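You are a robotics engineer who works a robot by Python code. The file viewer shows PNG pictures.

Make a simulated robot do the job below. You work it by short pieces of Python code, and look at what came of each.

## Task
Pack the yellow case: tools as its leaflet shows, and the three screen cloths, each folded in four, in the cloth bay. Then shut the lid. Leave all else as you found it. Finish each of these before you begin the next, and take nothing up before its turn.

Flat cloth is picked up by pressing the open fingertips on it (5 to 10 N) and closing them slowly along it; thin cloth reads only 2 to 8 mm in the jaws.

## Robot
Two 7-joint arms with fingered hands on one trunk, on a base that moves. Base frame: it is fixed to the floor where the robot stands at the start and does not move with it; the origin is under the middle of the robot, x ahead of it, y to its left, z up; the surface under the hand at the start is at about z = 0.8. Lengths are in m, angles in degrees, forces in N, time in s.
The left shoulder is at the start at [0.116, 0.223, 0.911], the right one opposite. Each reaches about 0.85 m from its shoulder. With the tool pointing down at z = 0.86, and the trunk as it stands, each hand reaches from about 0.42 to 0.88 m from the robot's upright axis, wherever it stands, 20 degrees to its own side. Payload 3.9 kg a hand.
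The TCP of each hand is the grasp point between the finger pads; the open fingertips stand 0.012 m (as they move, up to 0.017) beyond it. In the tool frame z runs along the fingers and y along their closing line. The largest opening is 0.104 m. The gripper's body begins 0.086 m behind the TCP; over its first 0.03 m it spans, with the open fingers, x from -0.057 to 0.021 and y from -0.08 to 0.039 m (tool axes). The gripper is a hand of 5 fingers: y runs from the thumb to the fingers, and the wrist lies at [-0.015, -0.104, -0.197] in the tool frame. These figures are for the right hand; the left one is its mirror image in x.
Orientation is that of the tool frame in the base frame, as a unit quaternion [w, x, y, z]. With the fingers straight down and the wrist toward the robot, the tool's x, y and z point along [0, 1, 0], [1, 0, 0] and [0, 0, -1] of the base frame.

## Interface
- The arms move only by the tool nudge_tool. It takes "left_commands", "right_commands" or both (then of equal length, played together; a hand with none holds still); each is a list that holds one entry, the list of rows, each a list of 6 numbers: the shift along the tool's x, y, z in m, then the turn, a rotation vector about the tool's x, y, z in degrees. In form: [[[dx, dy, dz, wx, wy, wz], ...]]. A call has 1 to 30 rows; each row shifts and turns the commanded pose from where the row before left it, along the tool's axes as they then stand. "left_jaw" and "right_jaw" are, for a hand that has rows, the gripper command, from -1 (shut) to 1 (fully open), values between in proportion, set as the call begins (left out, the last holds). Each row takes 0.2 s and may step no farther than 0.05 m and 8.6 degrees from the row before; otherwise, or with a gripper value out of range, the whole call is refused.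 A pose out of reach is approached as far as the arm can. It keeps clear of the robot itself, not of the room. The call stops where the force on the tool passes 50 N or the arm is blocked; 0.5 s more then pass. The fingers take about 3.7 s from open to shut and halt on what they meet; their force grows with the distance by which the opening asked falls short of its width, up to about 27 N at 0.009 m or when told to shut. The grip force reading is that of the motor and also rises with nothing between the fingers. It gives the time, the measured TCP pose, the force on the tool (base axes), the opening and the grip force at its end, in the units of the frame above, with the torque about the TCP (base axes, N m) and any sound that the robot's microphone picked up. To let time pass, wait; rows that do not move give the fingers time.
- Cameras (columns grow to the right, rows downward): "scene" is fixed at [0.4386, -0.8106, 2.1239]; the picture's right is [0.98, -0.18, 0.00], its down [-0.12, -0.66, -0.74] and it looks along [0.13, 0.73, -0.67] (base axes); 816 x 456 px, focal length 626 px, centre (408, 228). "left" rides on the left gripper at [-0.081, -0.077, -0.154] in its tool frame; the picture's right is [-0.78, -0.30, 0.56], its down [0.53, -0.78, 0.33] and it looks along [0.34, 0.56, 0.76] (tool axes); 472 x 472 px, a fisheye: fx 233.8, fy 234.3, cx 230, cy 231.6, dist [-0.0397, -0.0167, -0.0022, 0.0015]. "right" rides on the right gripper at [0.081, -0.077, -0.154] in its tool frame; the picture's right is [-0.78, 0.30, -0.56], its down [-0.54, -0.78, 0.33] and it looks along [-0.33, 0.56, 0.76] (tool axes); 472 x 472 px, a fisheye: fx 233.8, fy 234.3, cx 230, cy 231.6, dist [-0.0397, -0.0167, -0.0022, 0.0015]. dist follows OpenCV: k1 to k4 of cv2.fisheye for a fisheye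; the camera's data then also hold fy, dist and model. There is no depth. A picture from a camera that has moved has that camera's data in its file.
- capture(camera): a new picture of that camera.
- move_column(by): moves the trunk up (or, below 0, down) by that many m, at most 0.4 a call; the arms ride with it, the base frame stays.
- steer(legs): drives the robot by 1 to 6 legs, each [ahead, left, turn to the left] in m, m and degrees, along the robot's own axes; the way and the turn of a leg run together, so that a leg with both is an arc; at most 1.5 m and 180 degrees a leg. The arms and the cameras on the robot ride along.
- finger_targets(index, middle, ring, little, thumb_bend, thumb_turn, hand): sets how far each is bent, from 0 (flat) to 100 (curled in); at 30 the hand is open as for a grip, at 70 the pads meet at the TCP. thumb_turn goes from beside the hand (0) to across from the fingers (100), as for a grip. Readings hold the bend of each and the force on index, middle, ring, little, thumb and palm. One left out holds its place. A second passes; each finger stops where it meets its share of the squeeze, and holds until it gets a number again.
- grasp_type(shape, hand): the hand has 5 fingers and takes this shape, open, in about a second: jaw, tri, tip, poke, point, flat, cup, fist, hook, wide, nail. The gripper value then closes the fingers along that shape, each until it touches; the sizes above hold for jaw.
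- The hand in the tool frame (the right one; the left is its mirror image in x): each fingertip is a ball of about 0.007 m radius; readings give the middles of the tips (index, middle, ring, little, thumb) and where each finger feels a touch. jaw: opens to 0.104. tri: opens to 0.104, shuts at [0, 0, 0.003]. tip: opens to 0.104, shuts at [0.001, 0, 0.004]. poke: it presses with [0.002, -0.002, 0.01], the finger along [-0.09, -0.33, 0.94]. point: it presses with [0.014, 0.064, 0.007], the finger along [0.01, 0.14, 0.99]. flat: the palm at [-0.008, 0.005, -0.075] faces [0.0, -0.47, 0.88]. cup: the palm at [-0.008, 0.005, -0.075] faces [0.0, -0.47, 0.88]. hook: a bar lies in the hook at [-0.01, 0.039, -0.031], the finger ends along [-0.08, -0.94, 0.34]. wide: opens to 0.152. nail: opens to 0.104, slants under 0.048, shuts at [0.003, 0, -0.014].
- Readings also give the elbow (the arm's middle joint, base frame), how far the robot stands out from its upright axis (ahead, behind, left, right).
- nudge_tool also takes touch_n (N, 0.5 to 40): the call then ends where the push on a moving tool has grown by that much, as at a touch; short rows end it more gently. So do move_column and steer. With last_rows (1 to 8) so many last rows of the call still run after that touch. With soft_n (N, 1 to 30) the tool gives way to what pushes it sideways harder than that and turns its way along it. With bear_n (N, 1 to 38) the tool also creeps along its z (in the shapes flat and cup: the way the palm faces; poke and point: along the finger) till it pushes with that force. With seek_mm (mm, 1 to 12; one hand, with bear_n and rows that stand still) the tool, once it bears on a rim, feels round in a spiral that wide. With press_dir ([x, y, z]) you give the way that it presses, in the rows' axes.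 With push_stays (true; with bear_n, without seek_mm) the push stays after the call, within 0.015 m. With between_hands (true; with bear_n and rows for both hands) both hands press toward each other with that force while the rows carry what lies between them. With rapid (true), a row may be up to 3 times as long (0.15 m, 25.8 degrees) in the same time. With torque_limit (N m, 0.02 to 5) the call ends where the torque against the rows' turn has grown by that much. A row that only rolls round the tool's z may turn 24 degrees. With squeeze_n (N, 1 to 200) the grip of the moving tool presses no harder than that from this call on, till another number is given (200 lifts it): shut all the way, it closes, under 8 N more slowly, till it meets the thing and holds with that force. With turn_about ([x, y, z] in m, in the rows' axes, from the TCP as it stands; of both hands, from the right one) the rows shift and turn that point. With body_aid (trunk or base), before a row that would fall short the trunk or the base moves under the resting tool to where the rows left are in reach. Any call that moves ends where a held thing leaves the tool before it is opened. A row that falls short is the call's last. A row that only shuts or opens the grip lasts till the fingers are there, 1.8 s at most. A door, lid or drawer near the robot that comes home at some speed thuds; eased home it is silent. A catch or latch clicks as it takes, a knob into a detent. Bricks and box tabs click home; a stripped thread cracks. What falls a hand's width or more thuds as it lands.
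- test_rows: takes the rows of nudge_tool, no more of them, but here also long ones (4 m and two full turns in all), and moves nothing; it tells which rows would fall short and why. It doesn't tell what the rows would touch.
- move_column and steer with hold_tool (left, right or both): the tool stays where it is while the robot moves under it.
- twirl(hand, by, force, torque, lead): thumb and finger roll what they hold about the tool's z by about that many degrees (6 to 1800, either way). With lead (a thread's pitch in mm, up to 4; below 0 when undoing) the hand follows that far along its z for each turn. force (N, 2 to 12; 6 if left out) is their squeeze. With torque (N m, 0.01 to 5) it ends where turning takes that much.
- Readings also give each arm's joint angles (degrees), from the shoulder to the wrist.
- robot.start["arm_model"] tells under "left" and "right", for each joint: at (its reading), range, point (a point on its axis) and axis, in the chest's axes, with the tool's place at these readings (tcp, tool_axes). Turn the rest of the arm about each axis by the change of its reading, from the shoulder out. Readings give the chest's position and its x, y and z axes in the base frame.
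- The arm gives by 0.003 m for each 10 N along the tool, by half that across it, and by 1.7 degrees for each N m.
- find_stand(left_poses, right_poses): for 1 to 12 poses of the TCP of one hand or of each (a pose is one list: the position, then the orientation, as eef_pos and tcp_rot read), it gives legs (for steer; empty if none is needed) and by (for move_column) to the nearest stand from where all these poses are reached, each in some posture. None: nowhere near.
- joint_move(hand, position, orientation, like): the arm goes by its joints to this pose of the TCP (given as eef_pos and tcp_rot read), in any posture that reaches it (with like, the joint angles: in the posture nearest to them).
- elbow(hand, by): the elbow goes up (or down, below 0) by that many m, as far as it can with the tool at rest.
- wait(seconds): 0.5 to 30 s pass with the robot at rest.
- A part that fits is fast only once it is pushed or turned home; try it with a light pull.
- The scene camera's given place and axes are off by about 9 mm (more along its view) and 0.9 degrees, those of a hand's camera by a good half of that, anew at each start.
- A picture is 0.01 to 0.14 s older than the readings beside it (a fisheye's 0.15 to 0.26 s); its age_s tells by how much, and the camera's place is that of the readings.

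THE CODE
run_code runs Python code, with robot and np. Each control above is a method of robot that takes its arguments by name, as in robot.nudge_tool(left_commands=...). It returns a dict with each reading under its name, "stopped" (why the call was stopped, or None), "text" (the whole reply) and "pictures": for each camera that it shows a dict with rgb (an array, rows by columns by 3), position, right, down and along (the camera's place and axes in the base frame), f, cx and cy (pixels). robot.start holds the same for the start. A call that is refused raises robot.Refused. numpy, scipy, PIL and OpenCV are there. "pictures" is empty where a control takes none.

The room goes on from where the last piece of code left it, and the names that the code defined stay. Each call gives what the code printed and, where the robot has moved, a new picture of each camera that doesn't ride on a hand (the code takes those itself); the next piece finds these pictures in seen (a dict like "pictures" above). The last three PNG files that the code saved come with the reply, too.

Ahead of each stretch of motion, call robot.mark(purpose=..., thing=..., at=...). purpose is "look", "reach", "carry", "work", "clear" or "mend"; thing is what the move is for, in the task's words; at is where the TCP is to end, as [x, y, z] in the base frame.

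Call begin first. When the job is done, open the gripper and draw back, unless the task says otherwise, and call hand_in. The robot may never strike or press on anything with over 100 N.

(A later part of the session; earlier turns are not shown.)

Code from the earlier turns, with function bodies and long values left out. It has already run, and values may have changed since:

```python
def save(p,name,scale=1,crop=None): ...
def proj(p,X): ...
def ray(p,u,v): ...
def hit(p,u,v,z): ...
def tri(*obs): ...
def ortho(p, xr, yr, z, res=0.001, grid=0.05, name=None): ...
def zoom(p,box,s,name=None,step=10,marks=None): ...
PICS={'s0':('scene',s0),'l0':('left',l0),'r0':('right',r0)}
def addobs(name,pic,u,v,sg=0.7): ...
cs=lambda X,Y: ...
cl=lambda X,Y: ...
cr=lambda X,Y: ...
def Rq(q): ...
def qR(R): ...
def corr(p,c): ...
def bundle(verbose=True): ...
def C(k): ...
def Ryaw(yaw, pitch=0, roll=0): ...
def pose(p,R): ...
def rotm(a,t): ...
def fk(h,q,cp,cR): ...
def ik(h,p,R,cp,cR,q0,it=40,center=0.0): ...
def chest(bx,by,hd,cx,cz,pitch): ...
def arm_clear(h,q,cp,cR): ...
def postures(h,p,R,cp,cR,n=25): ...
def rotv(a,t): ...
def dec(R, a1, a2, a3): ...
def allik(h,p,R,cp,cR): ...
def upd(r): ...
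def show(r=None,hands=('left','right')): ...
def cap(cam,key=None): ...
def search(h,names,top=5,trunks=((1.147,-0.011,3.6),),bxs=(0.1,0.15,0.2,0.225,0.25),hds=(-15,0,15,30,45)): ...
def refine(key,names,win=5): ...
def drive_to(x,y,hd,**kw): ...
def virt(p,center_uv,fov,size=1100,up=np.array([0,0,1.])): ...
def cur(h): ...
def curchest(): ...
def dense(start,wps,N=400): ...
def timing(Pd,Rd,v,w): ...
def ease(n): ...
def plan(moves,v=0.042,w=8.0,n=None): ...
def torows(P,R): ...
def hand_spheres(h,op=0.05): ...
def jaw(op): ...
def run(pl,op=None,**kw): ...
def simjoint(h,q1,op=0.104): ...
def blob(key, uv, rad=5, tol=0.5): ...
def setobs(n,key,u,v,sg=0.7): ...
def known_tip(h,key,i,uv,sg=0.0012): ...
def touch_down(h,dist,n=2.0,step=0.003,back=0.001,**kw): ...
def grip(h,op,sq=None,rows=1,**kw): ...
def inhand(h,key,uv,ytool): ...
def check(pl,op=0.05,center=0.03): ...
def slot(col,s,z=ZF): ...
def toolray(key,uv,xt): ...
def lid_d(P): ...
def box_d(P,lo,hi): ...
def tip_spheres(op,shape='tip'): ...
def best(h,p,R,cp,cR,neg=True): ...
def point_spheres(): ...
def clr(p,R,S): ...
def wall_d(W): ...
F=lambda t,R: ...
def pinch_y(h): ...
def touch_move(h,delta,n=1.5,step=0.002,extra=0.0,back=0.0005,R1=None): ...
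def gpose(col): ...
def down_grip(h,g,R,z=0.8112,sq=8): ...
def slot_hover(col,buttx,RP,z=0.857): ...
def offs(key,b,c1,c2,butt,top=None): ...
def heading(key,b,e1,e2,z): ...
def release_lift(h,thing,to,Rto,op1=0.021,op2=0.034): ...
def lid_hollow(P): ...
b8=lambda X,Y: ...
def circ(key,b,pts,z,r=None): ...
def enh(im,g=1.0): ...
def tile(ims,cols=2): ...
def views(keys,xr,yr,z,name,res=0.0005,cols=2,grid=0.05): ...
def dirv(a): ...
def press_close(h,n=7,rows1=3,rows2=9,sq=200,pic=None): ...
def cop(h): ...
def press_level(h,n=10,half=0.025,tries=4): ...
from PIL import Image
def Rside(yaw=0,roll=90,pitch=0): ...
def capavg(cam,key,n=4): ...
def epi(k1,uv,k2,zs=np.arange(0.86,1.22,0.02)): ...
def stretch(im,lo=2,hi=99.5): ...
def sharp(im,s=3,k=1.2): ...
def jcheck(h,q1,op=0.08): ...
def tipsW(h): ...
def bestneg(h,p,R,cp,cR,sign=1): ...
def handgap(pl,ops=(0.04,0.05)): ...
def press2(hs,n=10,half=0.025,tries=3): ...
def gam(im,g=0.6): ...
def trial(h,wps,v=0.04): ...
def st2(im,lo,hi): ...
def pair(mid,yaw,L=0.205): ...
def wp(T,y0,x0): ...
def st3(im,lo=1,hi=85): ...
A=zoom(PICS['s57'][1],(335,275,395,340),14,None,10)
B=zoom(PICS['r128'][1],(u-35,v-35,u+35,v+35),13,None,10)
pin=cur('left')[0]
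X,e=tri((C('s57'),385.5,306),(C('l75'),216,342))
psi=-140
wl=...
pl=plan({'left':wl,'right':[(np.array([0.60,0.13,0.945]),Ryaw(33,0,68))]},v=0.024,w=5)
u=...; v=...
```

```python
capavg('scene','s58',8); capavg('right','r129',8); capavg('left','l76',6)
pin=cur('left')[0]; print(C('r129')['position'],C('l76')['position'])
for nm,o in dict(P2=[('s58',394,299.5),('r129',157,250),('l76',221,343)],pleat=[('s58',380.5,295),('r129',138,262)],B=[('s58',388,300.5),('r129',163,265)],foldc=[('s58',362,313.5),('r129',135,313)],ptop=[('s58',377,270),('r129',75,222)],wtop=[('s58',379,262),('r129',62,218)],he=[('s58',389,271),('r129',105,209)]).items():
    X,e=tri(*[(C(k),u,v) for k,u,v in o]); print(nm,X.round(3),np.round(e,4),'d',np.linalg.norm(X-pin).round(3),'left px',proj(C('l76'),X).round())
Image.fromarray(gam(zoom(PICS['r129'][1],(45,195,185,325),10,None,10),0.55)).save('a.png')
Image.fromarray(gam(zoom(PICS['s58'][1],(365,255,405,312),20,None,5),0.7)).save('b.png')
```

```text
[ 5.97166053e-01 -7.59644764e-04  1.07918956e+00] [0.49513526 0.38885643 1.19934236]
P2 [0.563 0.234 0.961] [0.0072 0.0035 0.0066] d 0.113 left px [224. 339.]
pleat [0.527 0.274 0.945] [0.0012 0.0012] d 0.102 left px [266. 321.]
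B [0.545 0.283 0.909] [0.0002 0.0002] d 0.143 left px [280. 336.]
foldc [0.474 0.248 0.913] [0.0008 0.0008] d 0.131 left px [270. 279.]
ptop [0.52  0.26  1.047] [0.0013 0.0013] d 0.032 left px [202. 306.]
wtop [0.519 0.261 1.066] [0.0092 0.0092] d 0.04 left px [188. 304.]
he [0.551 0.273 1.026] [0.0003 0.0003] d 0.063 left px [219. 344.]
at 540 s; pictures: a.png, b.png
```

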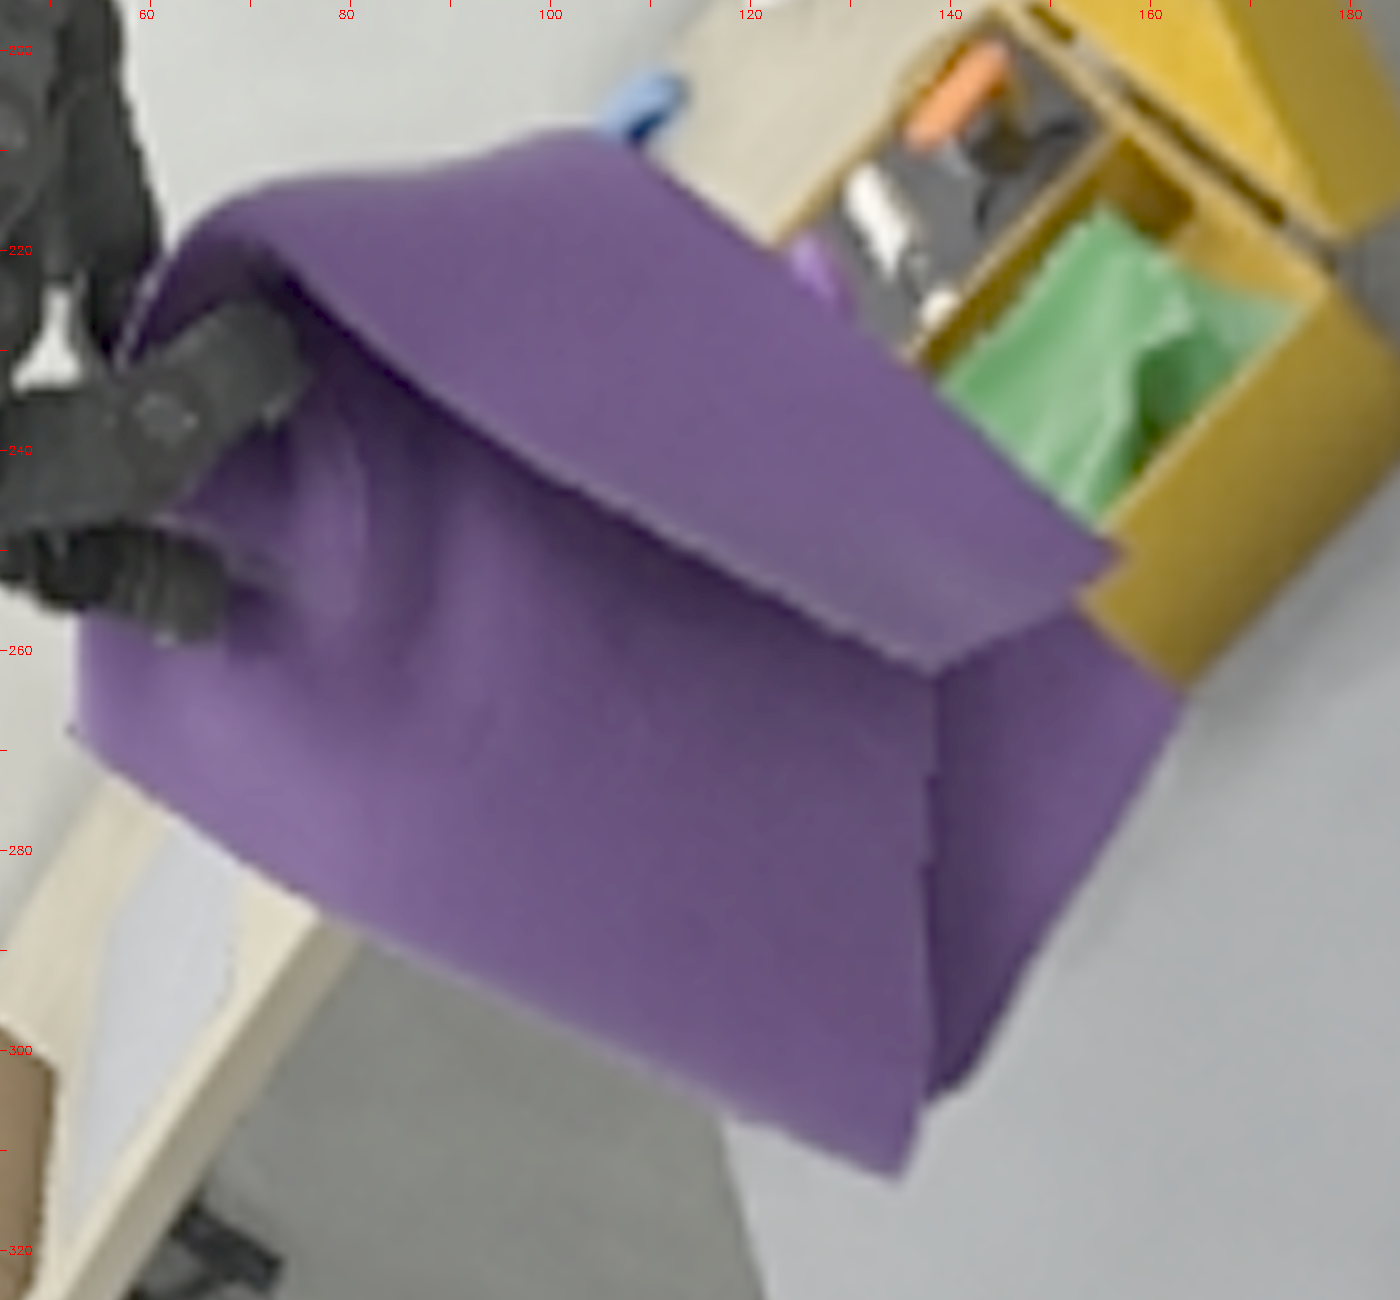

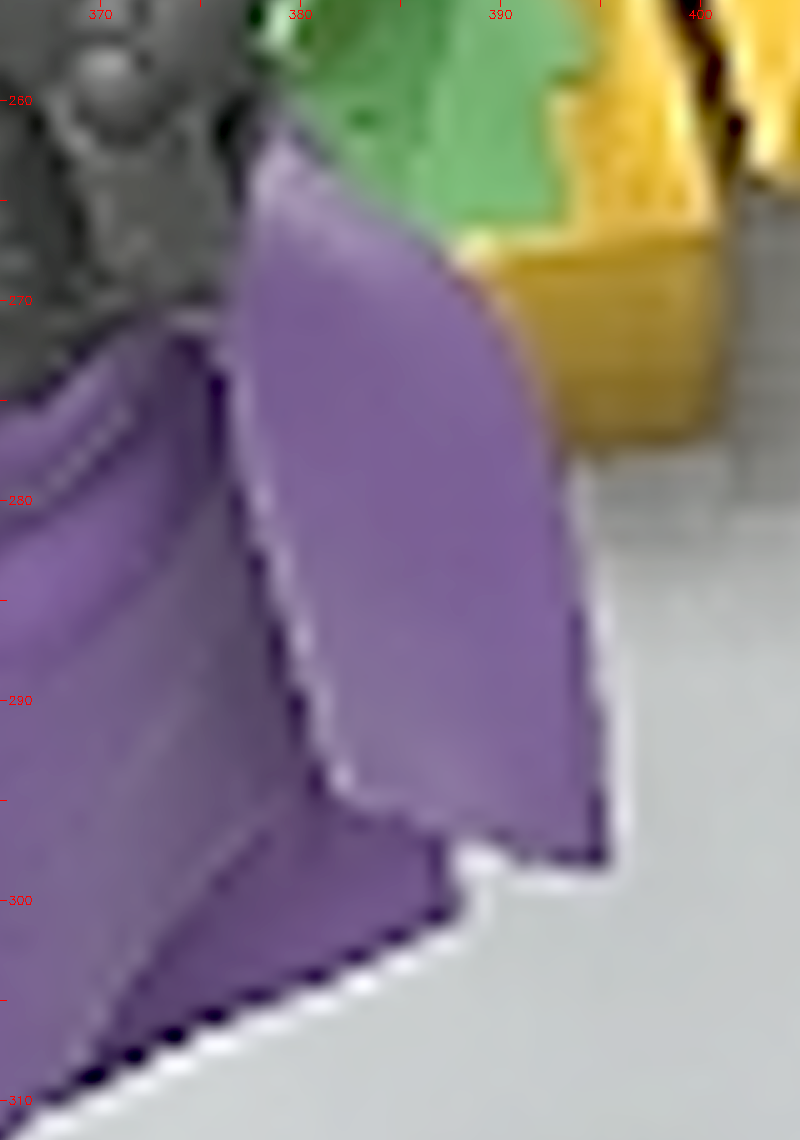

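```python
P2w,e=tri((C('s58'),395,298),(C('r129'),157.5,250)); Pl,e2=tri((C('s58'),381.5,295),(C('r129'),138,262.5)); He,e3=tri((C('s58'),393,278),(C('r129'),124,222))
print(P2w.round(4),e,Pl.round(4),e2,He.round(4),e3,proj(C('l76'),P2w))
pL,RL=cur('left'); loc=lambda X: RL.T@(X-pL)
LP={k:loc(X) for k,X in dict(P2=P2w,Pl=Pl,He=He).items()}
pL2=np.array([0.45,0.215,1.035]); RL2=Ryaw(-152)
W={k:pL2+RL2@v for k,v in LP.items()}; print({k:v.round(3).tolist() for k,v in W.items()}); d=W['P2']-W['Pl']; az=np.degrees(np.arctan2(d[1],d[0])); print('az',az)
th=150
Gp=W['P2']+0.018*dirv(th)+np.array([0,0,0.02]); pre=Gp-0.06*dirv(th)
pl=plan({'left':[(pL2,RL2)],'right':[(pre,Ryaw(th-90,0,72))]},v=0.015,w=4)
print(pre,check(pl,0.03),handgap(pl,(0,0.033)).round(3))
print(trial('right',[(pre,Ryaw(th-90,0,72)),(Gp,Ryaw(th-90,0,72))]))
```

```text
[0.5607 0.255  0.9463] [6.890602044727852e-06, 6.890602044278865e-06] [0.5286 0.2706 0.9468] [5.2922713401548006e-05, 5.292271340157792e-05] [0.5581 0.2738 0.9978] [0.002248561661324943, 0.0022485616613250824] [244.19447317 342.08804579]
{'P2': [0.516, 0.185, 0.941], 'Pl': [0.488, 0.208, 0.942], 'He': [0.517, 0.204, 0.993]}
az -38.49473675720312
left rows 9 ok True jmargin 14 arm-lid 0.183 hand-lid 0.186 (row 0) zmin 1.023 wall 0.322 elbz 1.18 q [100.0, 19.0, -83.0, 77.0, 131.0, -101.0, -88.0] elb [0.37 0.49 1.18]
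right rows 9 ok True jmargin 20 arm-lid 0.363 hand-lid 0.276 (row 9) zmin 0.898 wall 0.235 elbz 1.01 q [72.0, 11.0, -54.0, 32.0, 128.0, -95.0, -15.0] elb [ 0.37 -0.09  1.03]
test: every row is in reach
[0.55248026 0.16430292 0.96128268] True [0.15  0.145 0.138 0.13  0.122 0.115 0.109 0.103 0.1   0.098]
(True, np.float64(32.95010940214652), array([ 63.94525506,  18.98687965, -55.54006511,  58.32783087,
       128.99256276, -82.0498906 ,  -5.23514107]))
at 540 s; pictures: scene
```

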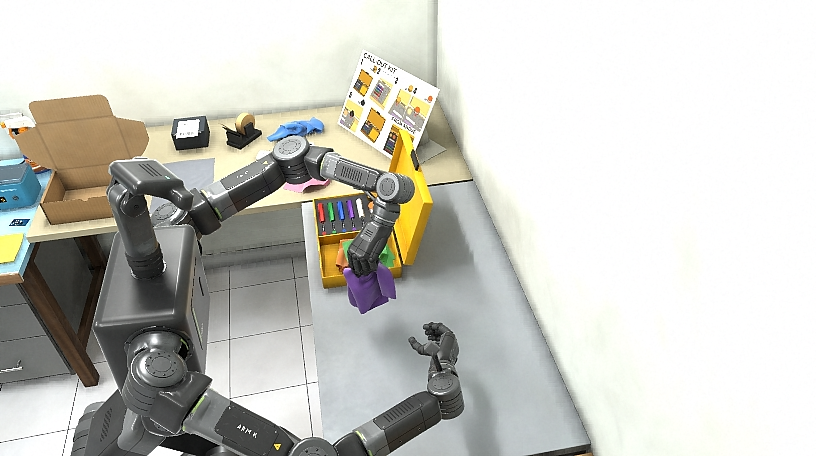

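```python
th=143
Gp=W['P2']+0.018*dirv(th)+np.array([0,0.007,0.02]); pre=Gp-0.06*dirv(th)
pl=plan({'left':[(pL2,RL2)],'right':[(pre,Ryaw(th-90,0,72))]},v=0.014,w=3.5)
if check(pl,0.03) and handgap(pl,(0,0.033)).min()>0.04:
    robot.mark(purpose='mend',thing='purple screen cloth',at=pre.round(3).tolist())
    r=run(pl); show(r)
    for i in range(2): capavg('scene','s59',4); capavg('right','r130',4); capavg('left','l77',3)
    u,v=proj(C('r130'),W['P2']); u2,v2=proj(C('s59'),W['P2']); u3,v3=proj(C('l77'),W['P2'])
    Image.fromarray(np.hstack([gam(zoom(PICS['s59'][1],(u2-40,v2-45,u2+35,v2+35),11,None,5),0.7)[:870],gam(zoom(PICS['r130'][1],(u-90,v-80,u+80,v+80),5.5,None,10),0.6)[:870]])).save('a.png')
    Image.fromarray(gam(zoom(PICS['l77'][1],(u3-80,v3-70,u3+80,v3+70),6,None,10),0.8)).save('b.png')
```

```text
left rows 8 ok True jmargin 14 arm-lid 0.183 hand-lid 0.186 (row 0) zmin 1.023 wall 0.322 elbz 1.18 q [100.0, 20.0, -84.0, 77.0, 132.0, -101.0, -89.0] elb [0.37 0.49 1.18]
right rows 8 ok True jmargin 31 arm-lid 0.371 hand-lid 0.280 (row 8) zmin 0.898 wall 0.262 elbz 1.01 q [67.0, 19.0, -54.0, 49.0, 129.0, -83.0, -8.0] elb [ 0.36 -0.14  1.01]
test: every row is in reach
t 541.9 stopped None base [0.035, 0.1757, 1.2] chest [0.0249, 0.1723, 1.1475]
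left [0.4494, 0.215, 1.0351] yaw -152.3 z [ 0.    0.01 -1.  ] F [0.3, 0.0, -0.7] open 0.0 gf 27.6 ff [0.0, 0.0, 0.0, 0.0, 0.0, 0.1] 
   q [105.6, 19.2, -92.7, 77.3, 137.6, -96.3, -91.9] elb [0.365, 0.492, 1.211]
right [0.5488, 0.1667, 0.9613] yaw 53.1 z [-0.76  0.57 -0.31] F [0.2, -0.4, 0.1] open 0.033 gf 0.0 ff [0.0, 0.0, 0.0, 0.0, 0.0, 0.0] 
   q [69.8, 21.4, -63.7, 50.7, 137.8, -79.0, -9.8] elb [0.357, -0.146, 1.028]
at 543 s; pictures: scene, a.png, b.png
```

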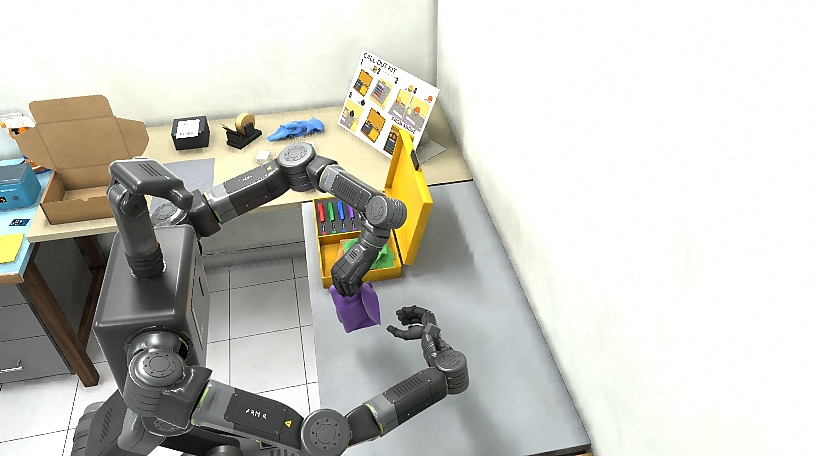

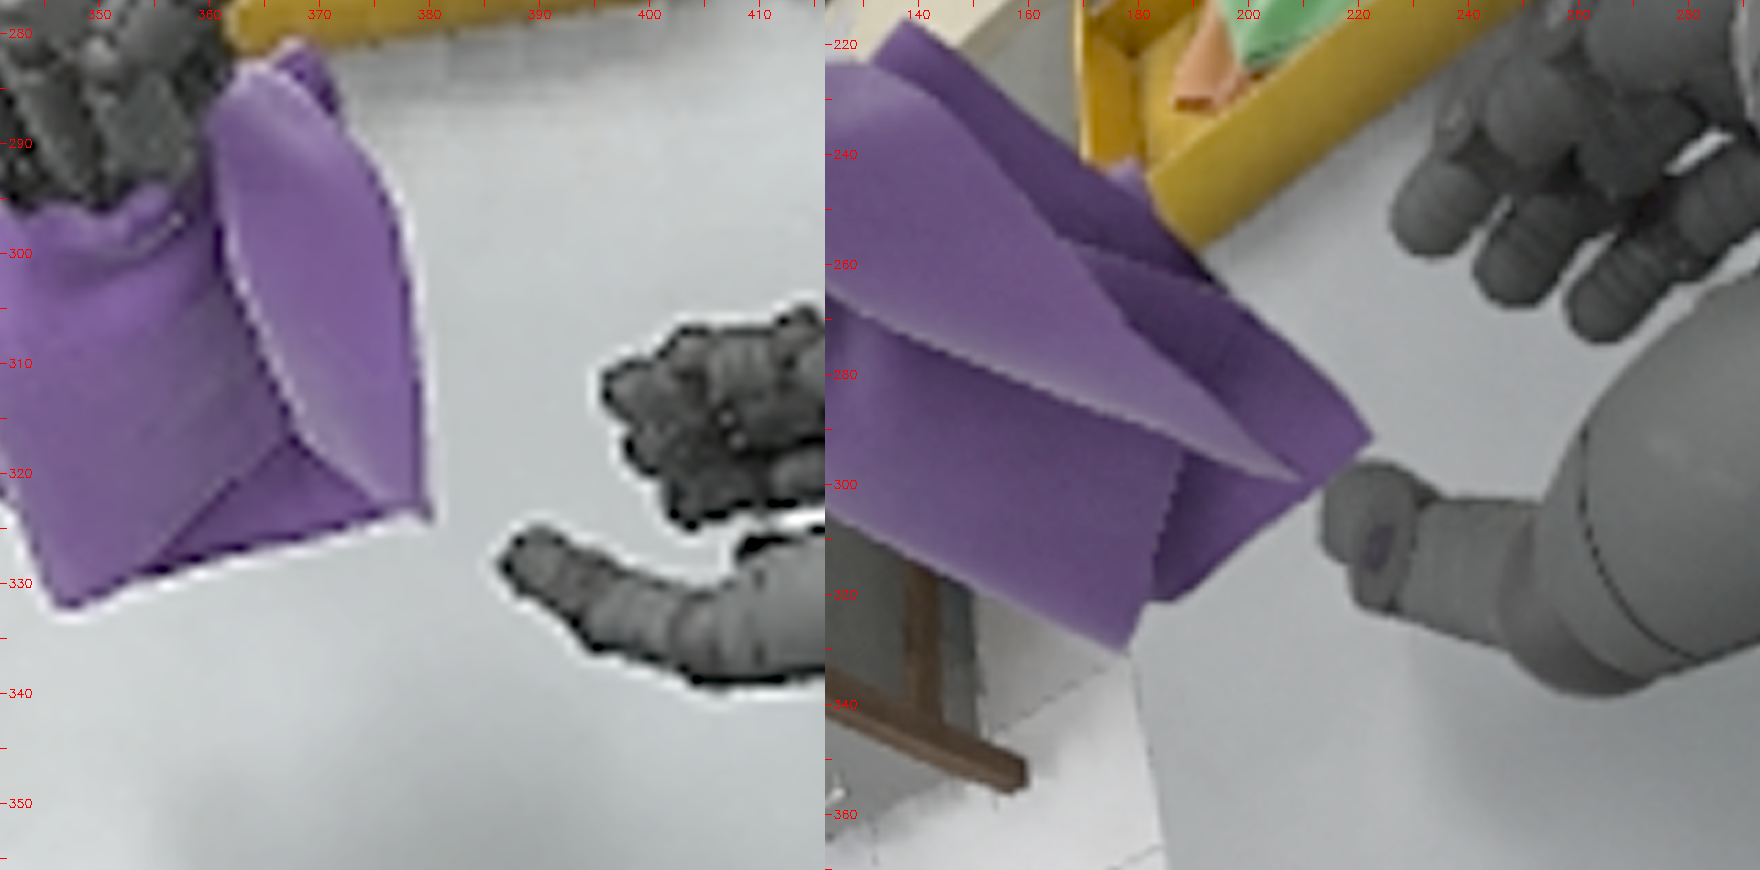

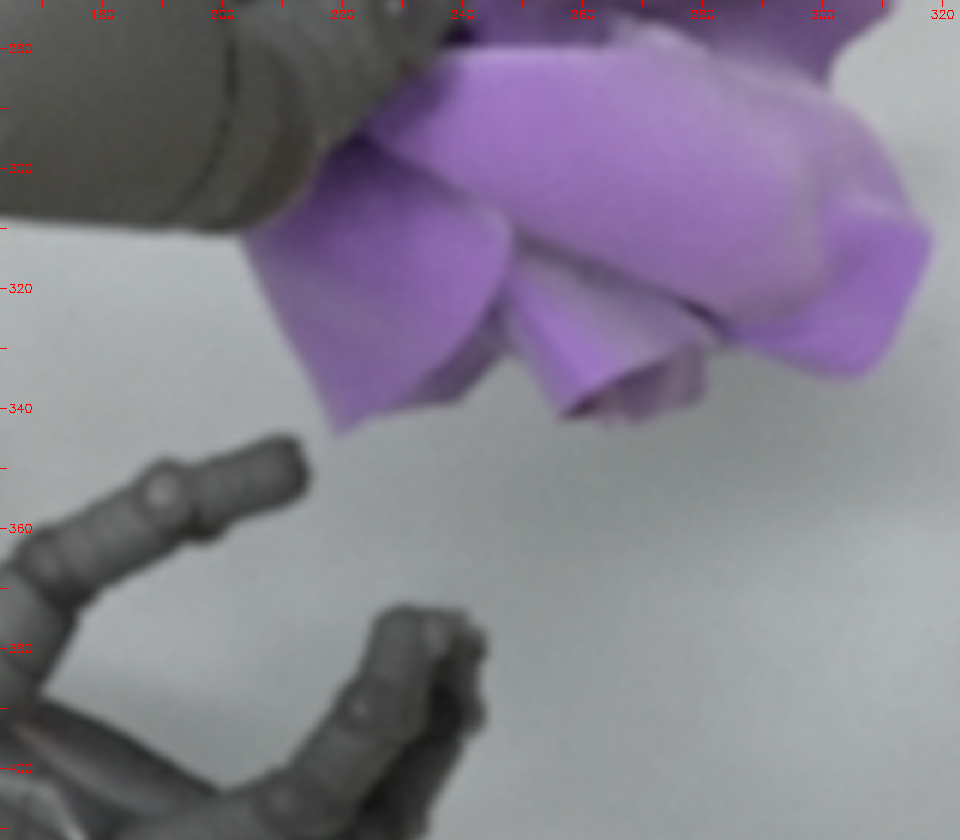

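```python
pin=cur('left')[0]
for nm,o in dict(P2=[('s59',380,324),('r130',209,299.5),('l77',219,344)],pleat=[('s59',367.5,317),('r130',188,293)],B=[('s59',377,323.5),('r130',222.5,291)],he=[('s59',378,303),('r130',170,258)],he2=[('s59',375,292),('r130',143,230)]).items():
    X,e=tri(*[(C(k),u,v) for k,u,v in o]); print(nm,X.round(4),np.round(e,4),'d',np.linalg.norm(X-pin).round(3),'left px',proj(C('l77'),X).round(),'tool',(cur('right')[1].T@(X-cur('right')[0])).round(3))
T=tipsW('right'); print(T.round(3)); print([proj(C('l77'),t).round() for t in T]); print([proj(C('s59'),t).round() for t in T])
```

```text
P2 [0.5174 0.1646 0.9602] [0.0061 0.0034 0.0036] d 0.113 left px [221. 342.] tool [ 0.006 -0.02   0.023]
pleat [0.4853 0.2085 0.9404] [0.0017 0.0017] d 0.101 left px [263. 320.] tool [ 0.004 -0.005  0.079]
B [0.508  0.2159 0.9047] [0.0002 0.0002] d 0.143 left px [278. 337.] tool [-0.034  0.015  0.077]
he [0.5118 0.2001 0.994 ] [0.0027 0.0027] d 0.076 left px [230. 343.] tool [0.047 0.004 0.037]
he2 [0.5084 0.2114 1.0242] [0.0005 0.0005] d 0.06 left px [222. 344.] tool [0.078 0.011 0.037]
[[0.557 0.189 0.966]
 [0.563 0.185 0.95 ]
 [0.569 0.181 0.935]
 [0.584 0.172 0.924]
 [0.532 0.149 0.96 ]]
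[array([231., 377.]), array([236., 378.]), array([239., 379.]), array([236., 386.]), array([209., 351.])]
[array([398., 313.]), array([400., 318.]), array([403., 323.]), array([410., 328.]), array([390., 329.])]
at 543 s; pictures: none, as the robot has not moved
```

```python
X,e=tri((C('s59'),380,324),(C('r130'),209,299.5),(C('l77'),240,338.5)); print(X.round(4),np.round(e,4))
pR,RR=cur('right'); print(RR.T@(X-pR))
Hh,_=tri((C('s59'),378,303),(C('r130'),170,258),(C('l77'),229,341)); Pp,_=tri((C('s59'),367.5,317),(C('r130'),188,293)); print(Hh,Pp)
e1=(Hh-X)/np.linalg.norm(Hh-X); e2=(Pp-X)/np.linalg.norm(Pp-X); print(e1,e2,e1@e2)
Gp=X+0.021*e1+0.019*e2; print(Gp,RR.T@(Gp-pR))
pl=plan({'right':[(Gp-0.003*RR[:,2],Ryaw(50,0,76))]},v=0.014,w=3)
print(check(pl,0.033))
```

```text
[0.5117 0.1804 0.9427] [0.0013 0.0016 0.0006]
[-0.0059117  -0.01120498  0.0417779 ]
[0.51110052 0.19937977 0.99450787] [0.48525629 0.20852208 0.9404407 ]
[-0.01176369  0.34426653  0.93879826] [-0.68430212  0.72686215 -0.05832692] 0.2035270106661343
[0.49850094 0.20142088 0.96130543] [ 0.01903785 -0.00238329  0.05802943]
right rows 6 ok True jmargin 27 arm-lid 0.350 hand-lid 0.262 (row 6) zmin 0.912 wall 0.262 elbz 0.98 q [59.0, 25.0, -56.0, 70.0, 132.0, -68.0, 1.0] elb [ 0.33 -0.17  0.98]
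test: every row is in reach
True
at 543 s; pictures: scene
```

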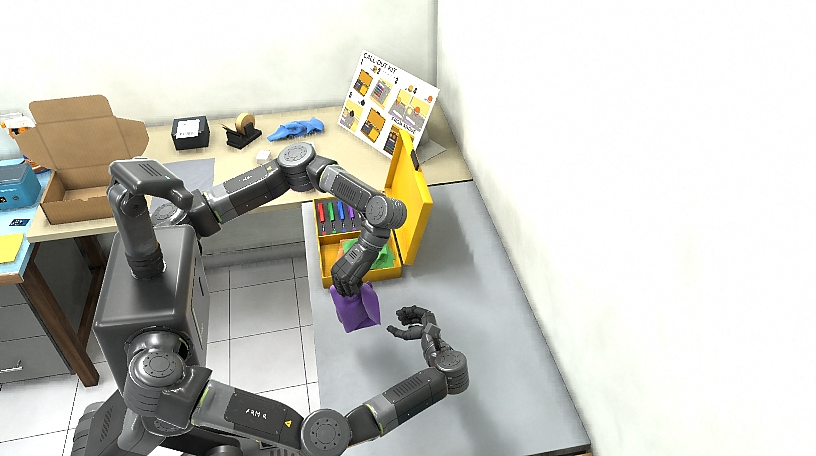

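```python
Gp=X+0.021*e1+0.017*e2; tg=Gp-0.003*RR[:,2]
pl=plan({'right':[(tg,Ryaw(50,0,76))]},v=0.014,w=3)
robot.mark(purpose='mend',thing='purple screen cloth',at=tg.round(3).tolist())
r=run(pl); show(r,('right',))
capavg('scene','s60',4); capavg('right','r131',4); capavg('left','l78',3)
u2,v2=proj(C('s60'),X)
Image.fromarray(np.hstack([gam(zoom(PICS['s60'][1],(u2-40,v2-45,u2+35,v2+35),11,None,5),0.7)[:870],gam(zoom(PICS['r131'][1],(140,200,310,360),5.5,None,10),0.6)[:870]])).save('a.png')
Image.fromarray(gam(zoom(PICS['l78'][1],(180,270,330,400),6,None,10),0.8)).save('b.png')
```

```text
t 544.0 stopped None base [0.035, 0.1757, 1.2] chest [0.0247, 0.1723, 1.1475]
right [0.5026, 0.1981, 0.9616] yaw 50.0 z [-0.74  0.62 -0.24] F [0.1, -0.2, 0.2] open 0.033 gf 0.1 ff [0.1, 0.1, 0.0, 0.0, 0.1, 0.0] 
   q [62.5, 26.9, -62.4, 70.1, 137.3, -65.6, -2.1] elb [0.331, -0.176, 0.999]
at 545 s; pictures: scene, a.png, b.png
```

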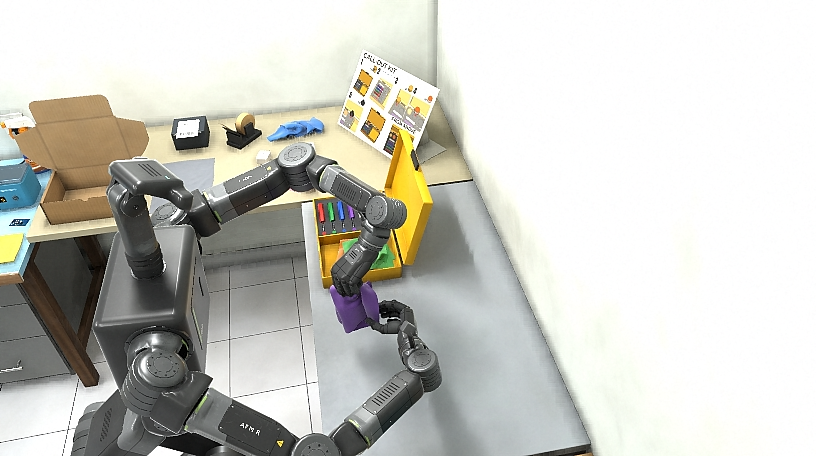

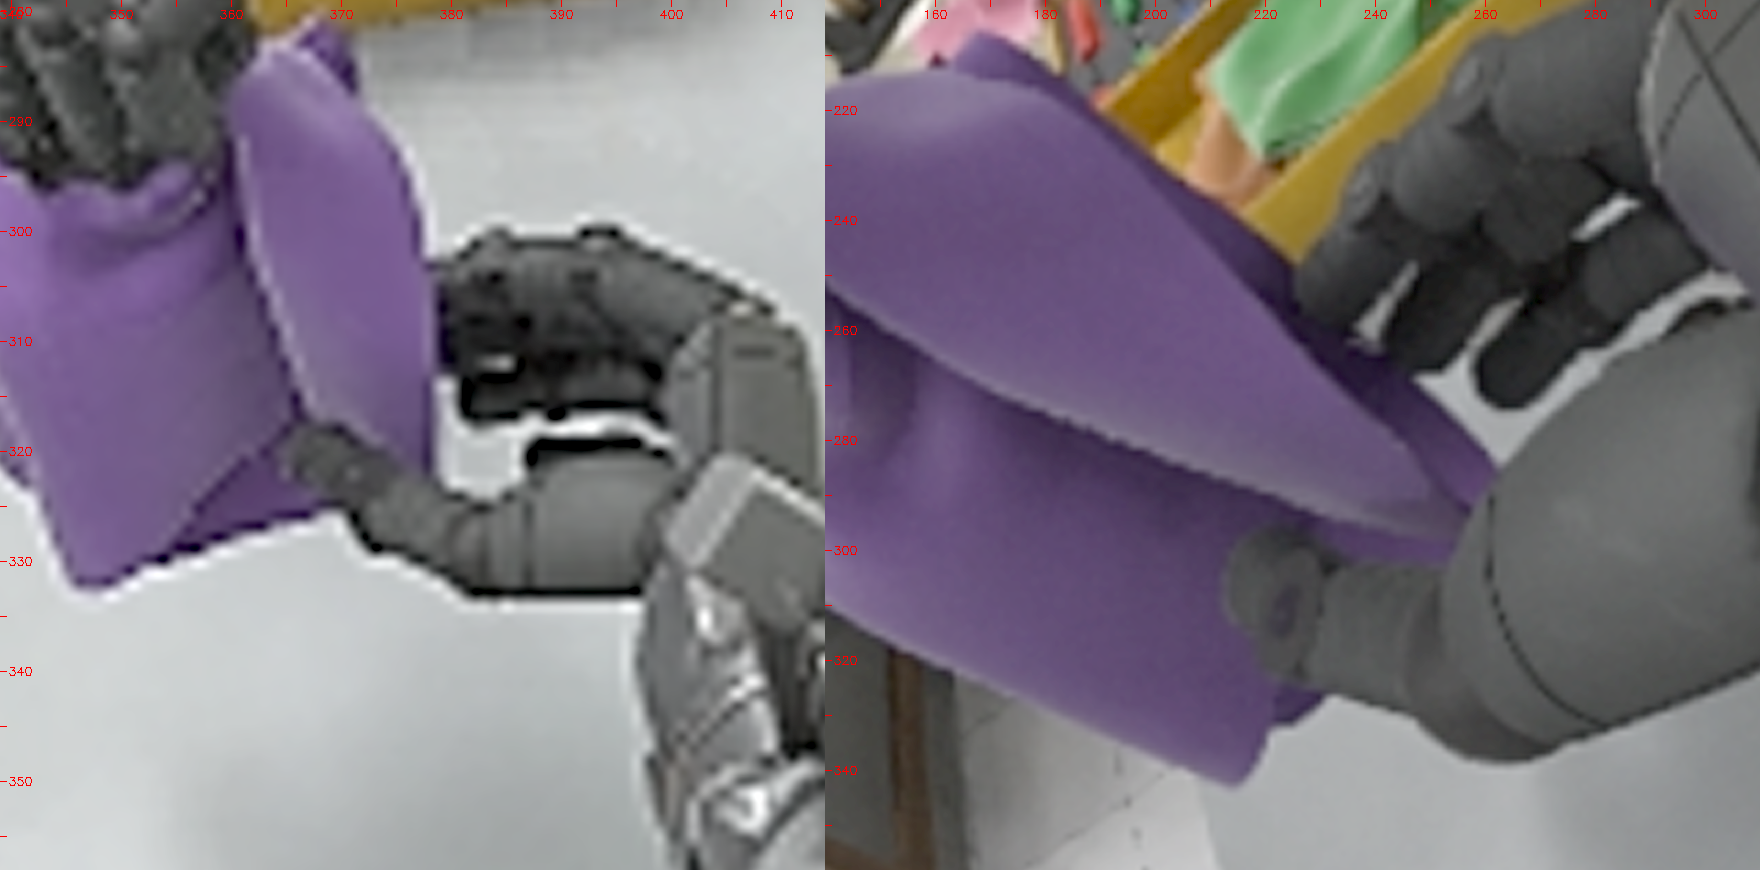

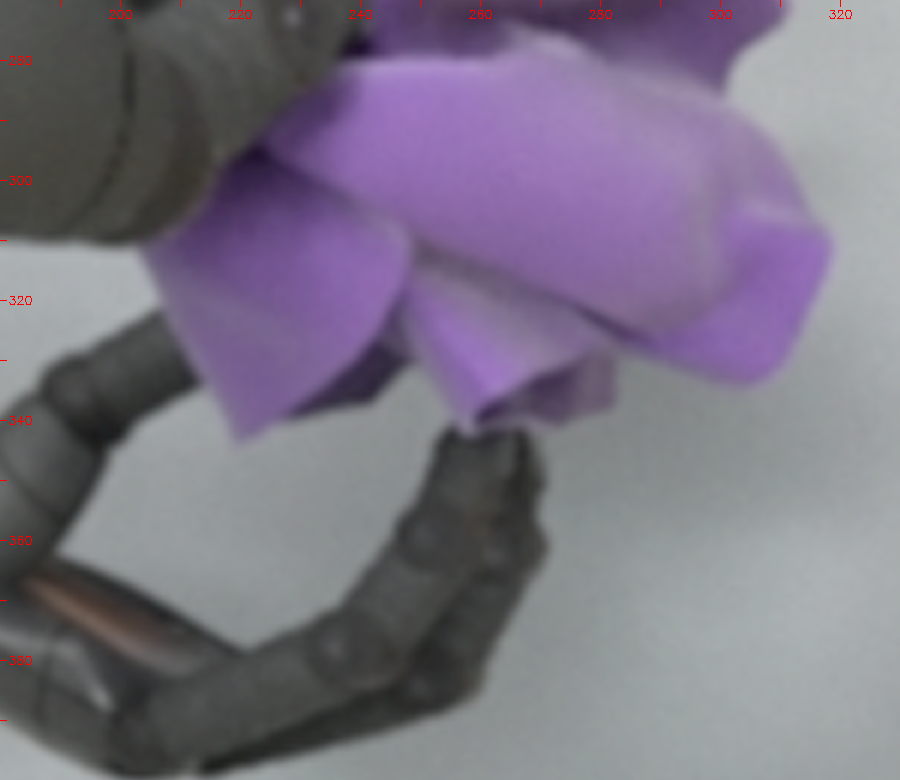

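```python
robot.mark(purpose='mend',thing='purple screen cloth',at=[0.503,0.198,0.962])
r=upd(robot.nudge_tool(right_commands=[[[0,0,0,0,0,0]]*2],right_jaw=-1)); show(r,('right',))
capavg('right','r132',3); capavg('scene','s61',3)
Image.fromarray(np.hstack([gam(zoom(PICS['s61'][1],(u2-40,v2-45,u2+35,v2+35),11,None,5),0.7)[:870],gam(zoom(PICS['r132'][1],(140,200,310,360),5.5,None,10),0.6)[:870]])).save('a.png')
def hold(h,k,seg):
    p,R=cur(h); return (np.vstack([np.repeat(p[None],k,0),seg[0]]),np.concatenate([np.repeat(R[None],k,0),seg[1]]))
wl=[(np.array([0.445,0.24,1.075]),Ryaw(-140)),(np.array([0.46,0.29,1.06]),Ryaw(-85,0,-10)),(np.array([0.49,0.32,1.02]),Ryaw(-40,0,-35)),(np.array([0.51,0.32,0.99]),Ryaw(-15,0,-58))]
wr=[(np.array([0.535,0.15,0.99]),Ryaw(45,0,65)),(np.array([0.555,0.10,1.07]),Ryaw(28,0,38)),(np.array([0.555,0.085,1.17]),Ryaw(5,0,5))]
p0=plan({'left':wl,'right':wr},v=0.03,w=7.5)
pl={h:hold(h,4,p0[h]) for h in p0}
print(check(pl,0.033),handgap(pl,(0.033,0)).round(3))
```

```text
t 547.0 stopped None base [0.035, 0.1757, 1.2] chest [0.0248, 0.1724, 1.1475]
right [0.5028, 0.1982, 0.9617] yaw 50.0 z [-0.74  0.62 -0.24] F [0.1, -0.3, 0.3] open 0.0 gf 26.7 ff [0.0, 0.0, 0.0, 0.0, 0.1, 0.1] 
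   q [62.6, 26.8, -62.4, 70.1, 137.4, -65.7, -2.1] elb [0.332, -0.176, 0.999]
left rows 27 ok True jmargin 16 arm-lid 0.130 hand-lid 0.097 (row 27) zmin 0.948 wall 0.354 elbz 1.10 q [75.0, 65.0, -77.0, 104.0, 127.0, -34.0, 18.0] elb [0.2  0.69 1.1 ]
right rows 27 ok True jmargin 21 arm-lid 0.351 hand-lid 0.263 (row 0) zmin 0.912 wall 0.308 elbz 0.99 q [110.0, 32.0, -71.0, 95.0, 76.0, -94.0, 59.0] elb [ 0.34 -0.21  1.23]
test: every row is in reach
True [0.059 0.059 0.059 0.059 0.059 0.076 0.105 0.107 0.106 0.106 0.108 0.113
 0.117 0.121 0.128 0.138 0.15  0.158 0.165 0.175 0.186 0.198 0.211 0.224
 0.238 0.25  0.258 0.262]
at 547 s; pictures: scene, a.png
```

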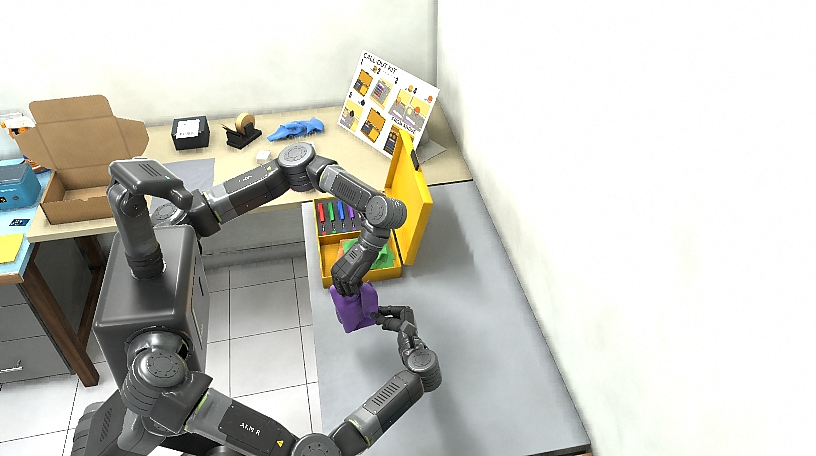

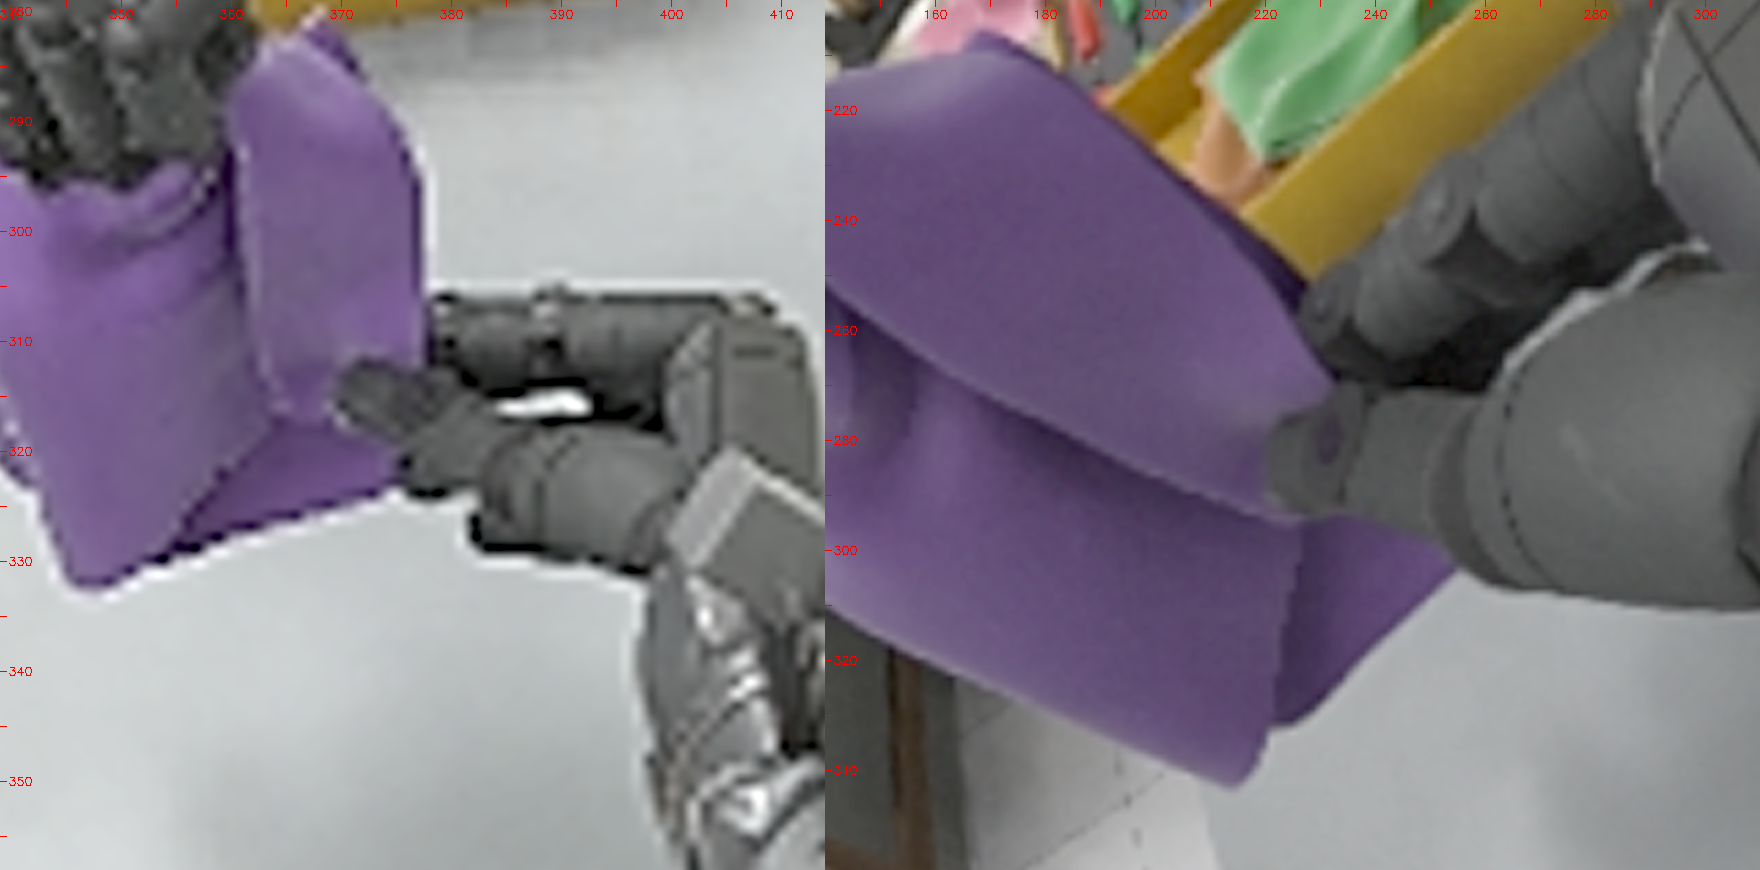

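```python
robot.mark(purpose='mend',thing='purple screen cloth',at=[0.555,0.085,1.17])
r=run(pl,{'left':0.033}); show(r)
for i in range(2): capavg('scene','s62',3); capavg('right','r133',3); capavg('left','l79',3)
Image.fromarray(zoom(PICS['s62'][1],(330,240,480,410),6,None,10)).save('a.png')
Image.fromarray(tile([gam(zoom(PICS['l79'][1],(0,0,472,472),2,None,20),0.7),gam(zoom(PICS['r133'][1],(0,0,472,472),2,None,20),0.8)],2)).save('b.png')
```

```text
t 554.6 stopped None base [0.035, 0.1757, 1.2] chest [0.024, 0.1736, 1.1471]
left [0.5098, 0.3195, 0.9895] yaw -15.0 z [-0.22 -0.82 -0.53] F [0.3, 1.3, 0.1] open 0.0325 gf 0.1 ff [0.0, 0.1, 0.1, 0.0, 0.1, 0.1] 
   q [94.4, 64.6, -102.6, 104.7, 143.9, -26.3, 4.9] elb [0.21, 0.687, 1.1431]
right [0.5546, 0.0844, 1.1701] yaw 4.8 z [-0.01  0.09 -1.  ] F [0.2, -0.2, 0.0] open 0.0 gf 27.3 ff [0.0, 0.1, 0.0, 0.0, 0.0, 0.0] 
   q [119.1, 34.6, -84.2, 95.5, 84.1, -84.7, 60.5] elb [0.323, -0.214, 1.268]
at 556 s; pictures: scene, a.png, b.png
```

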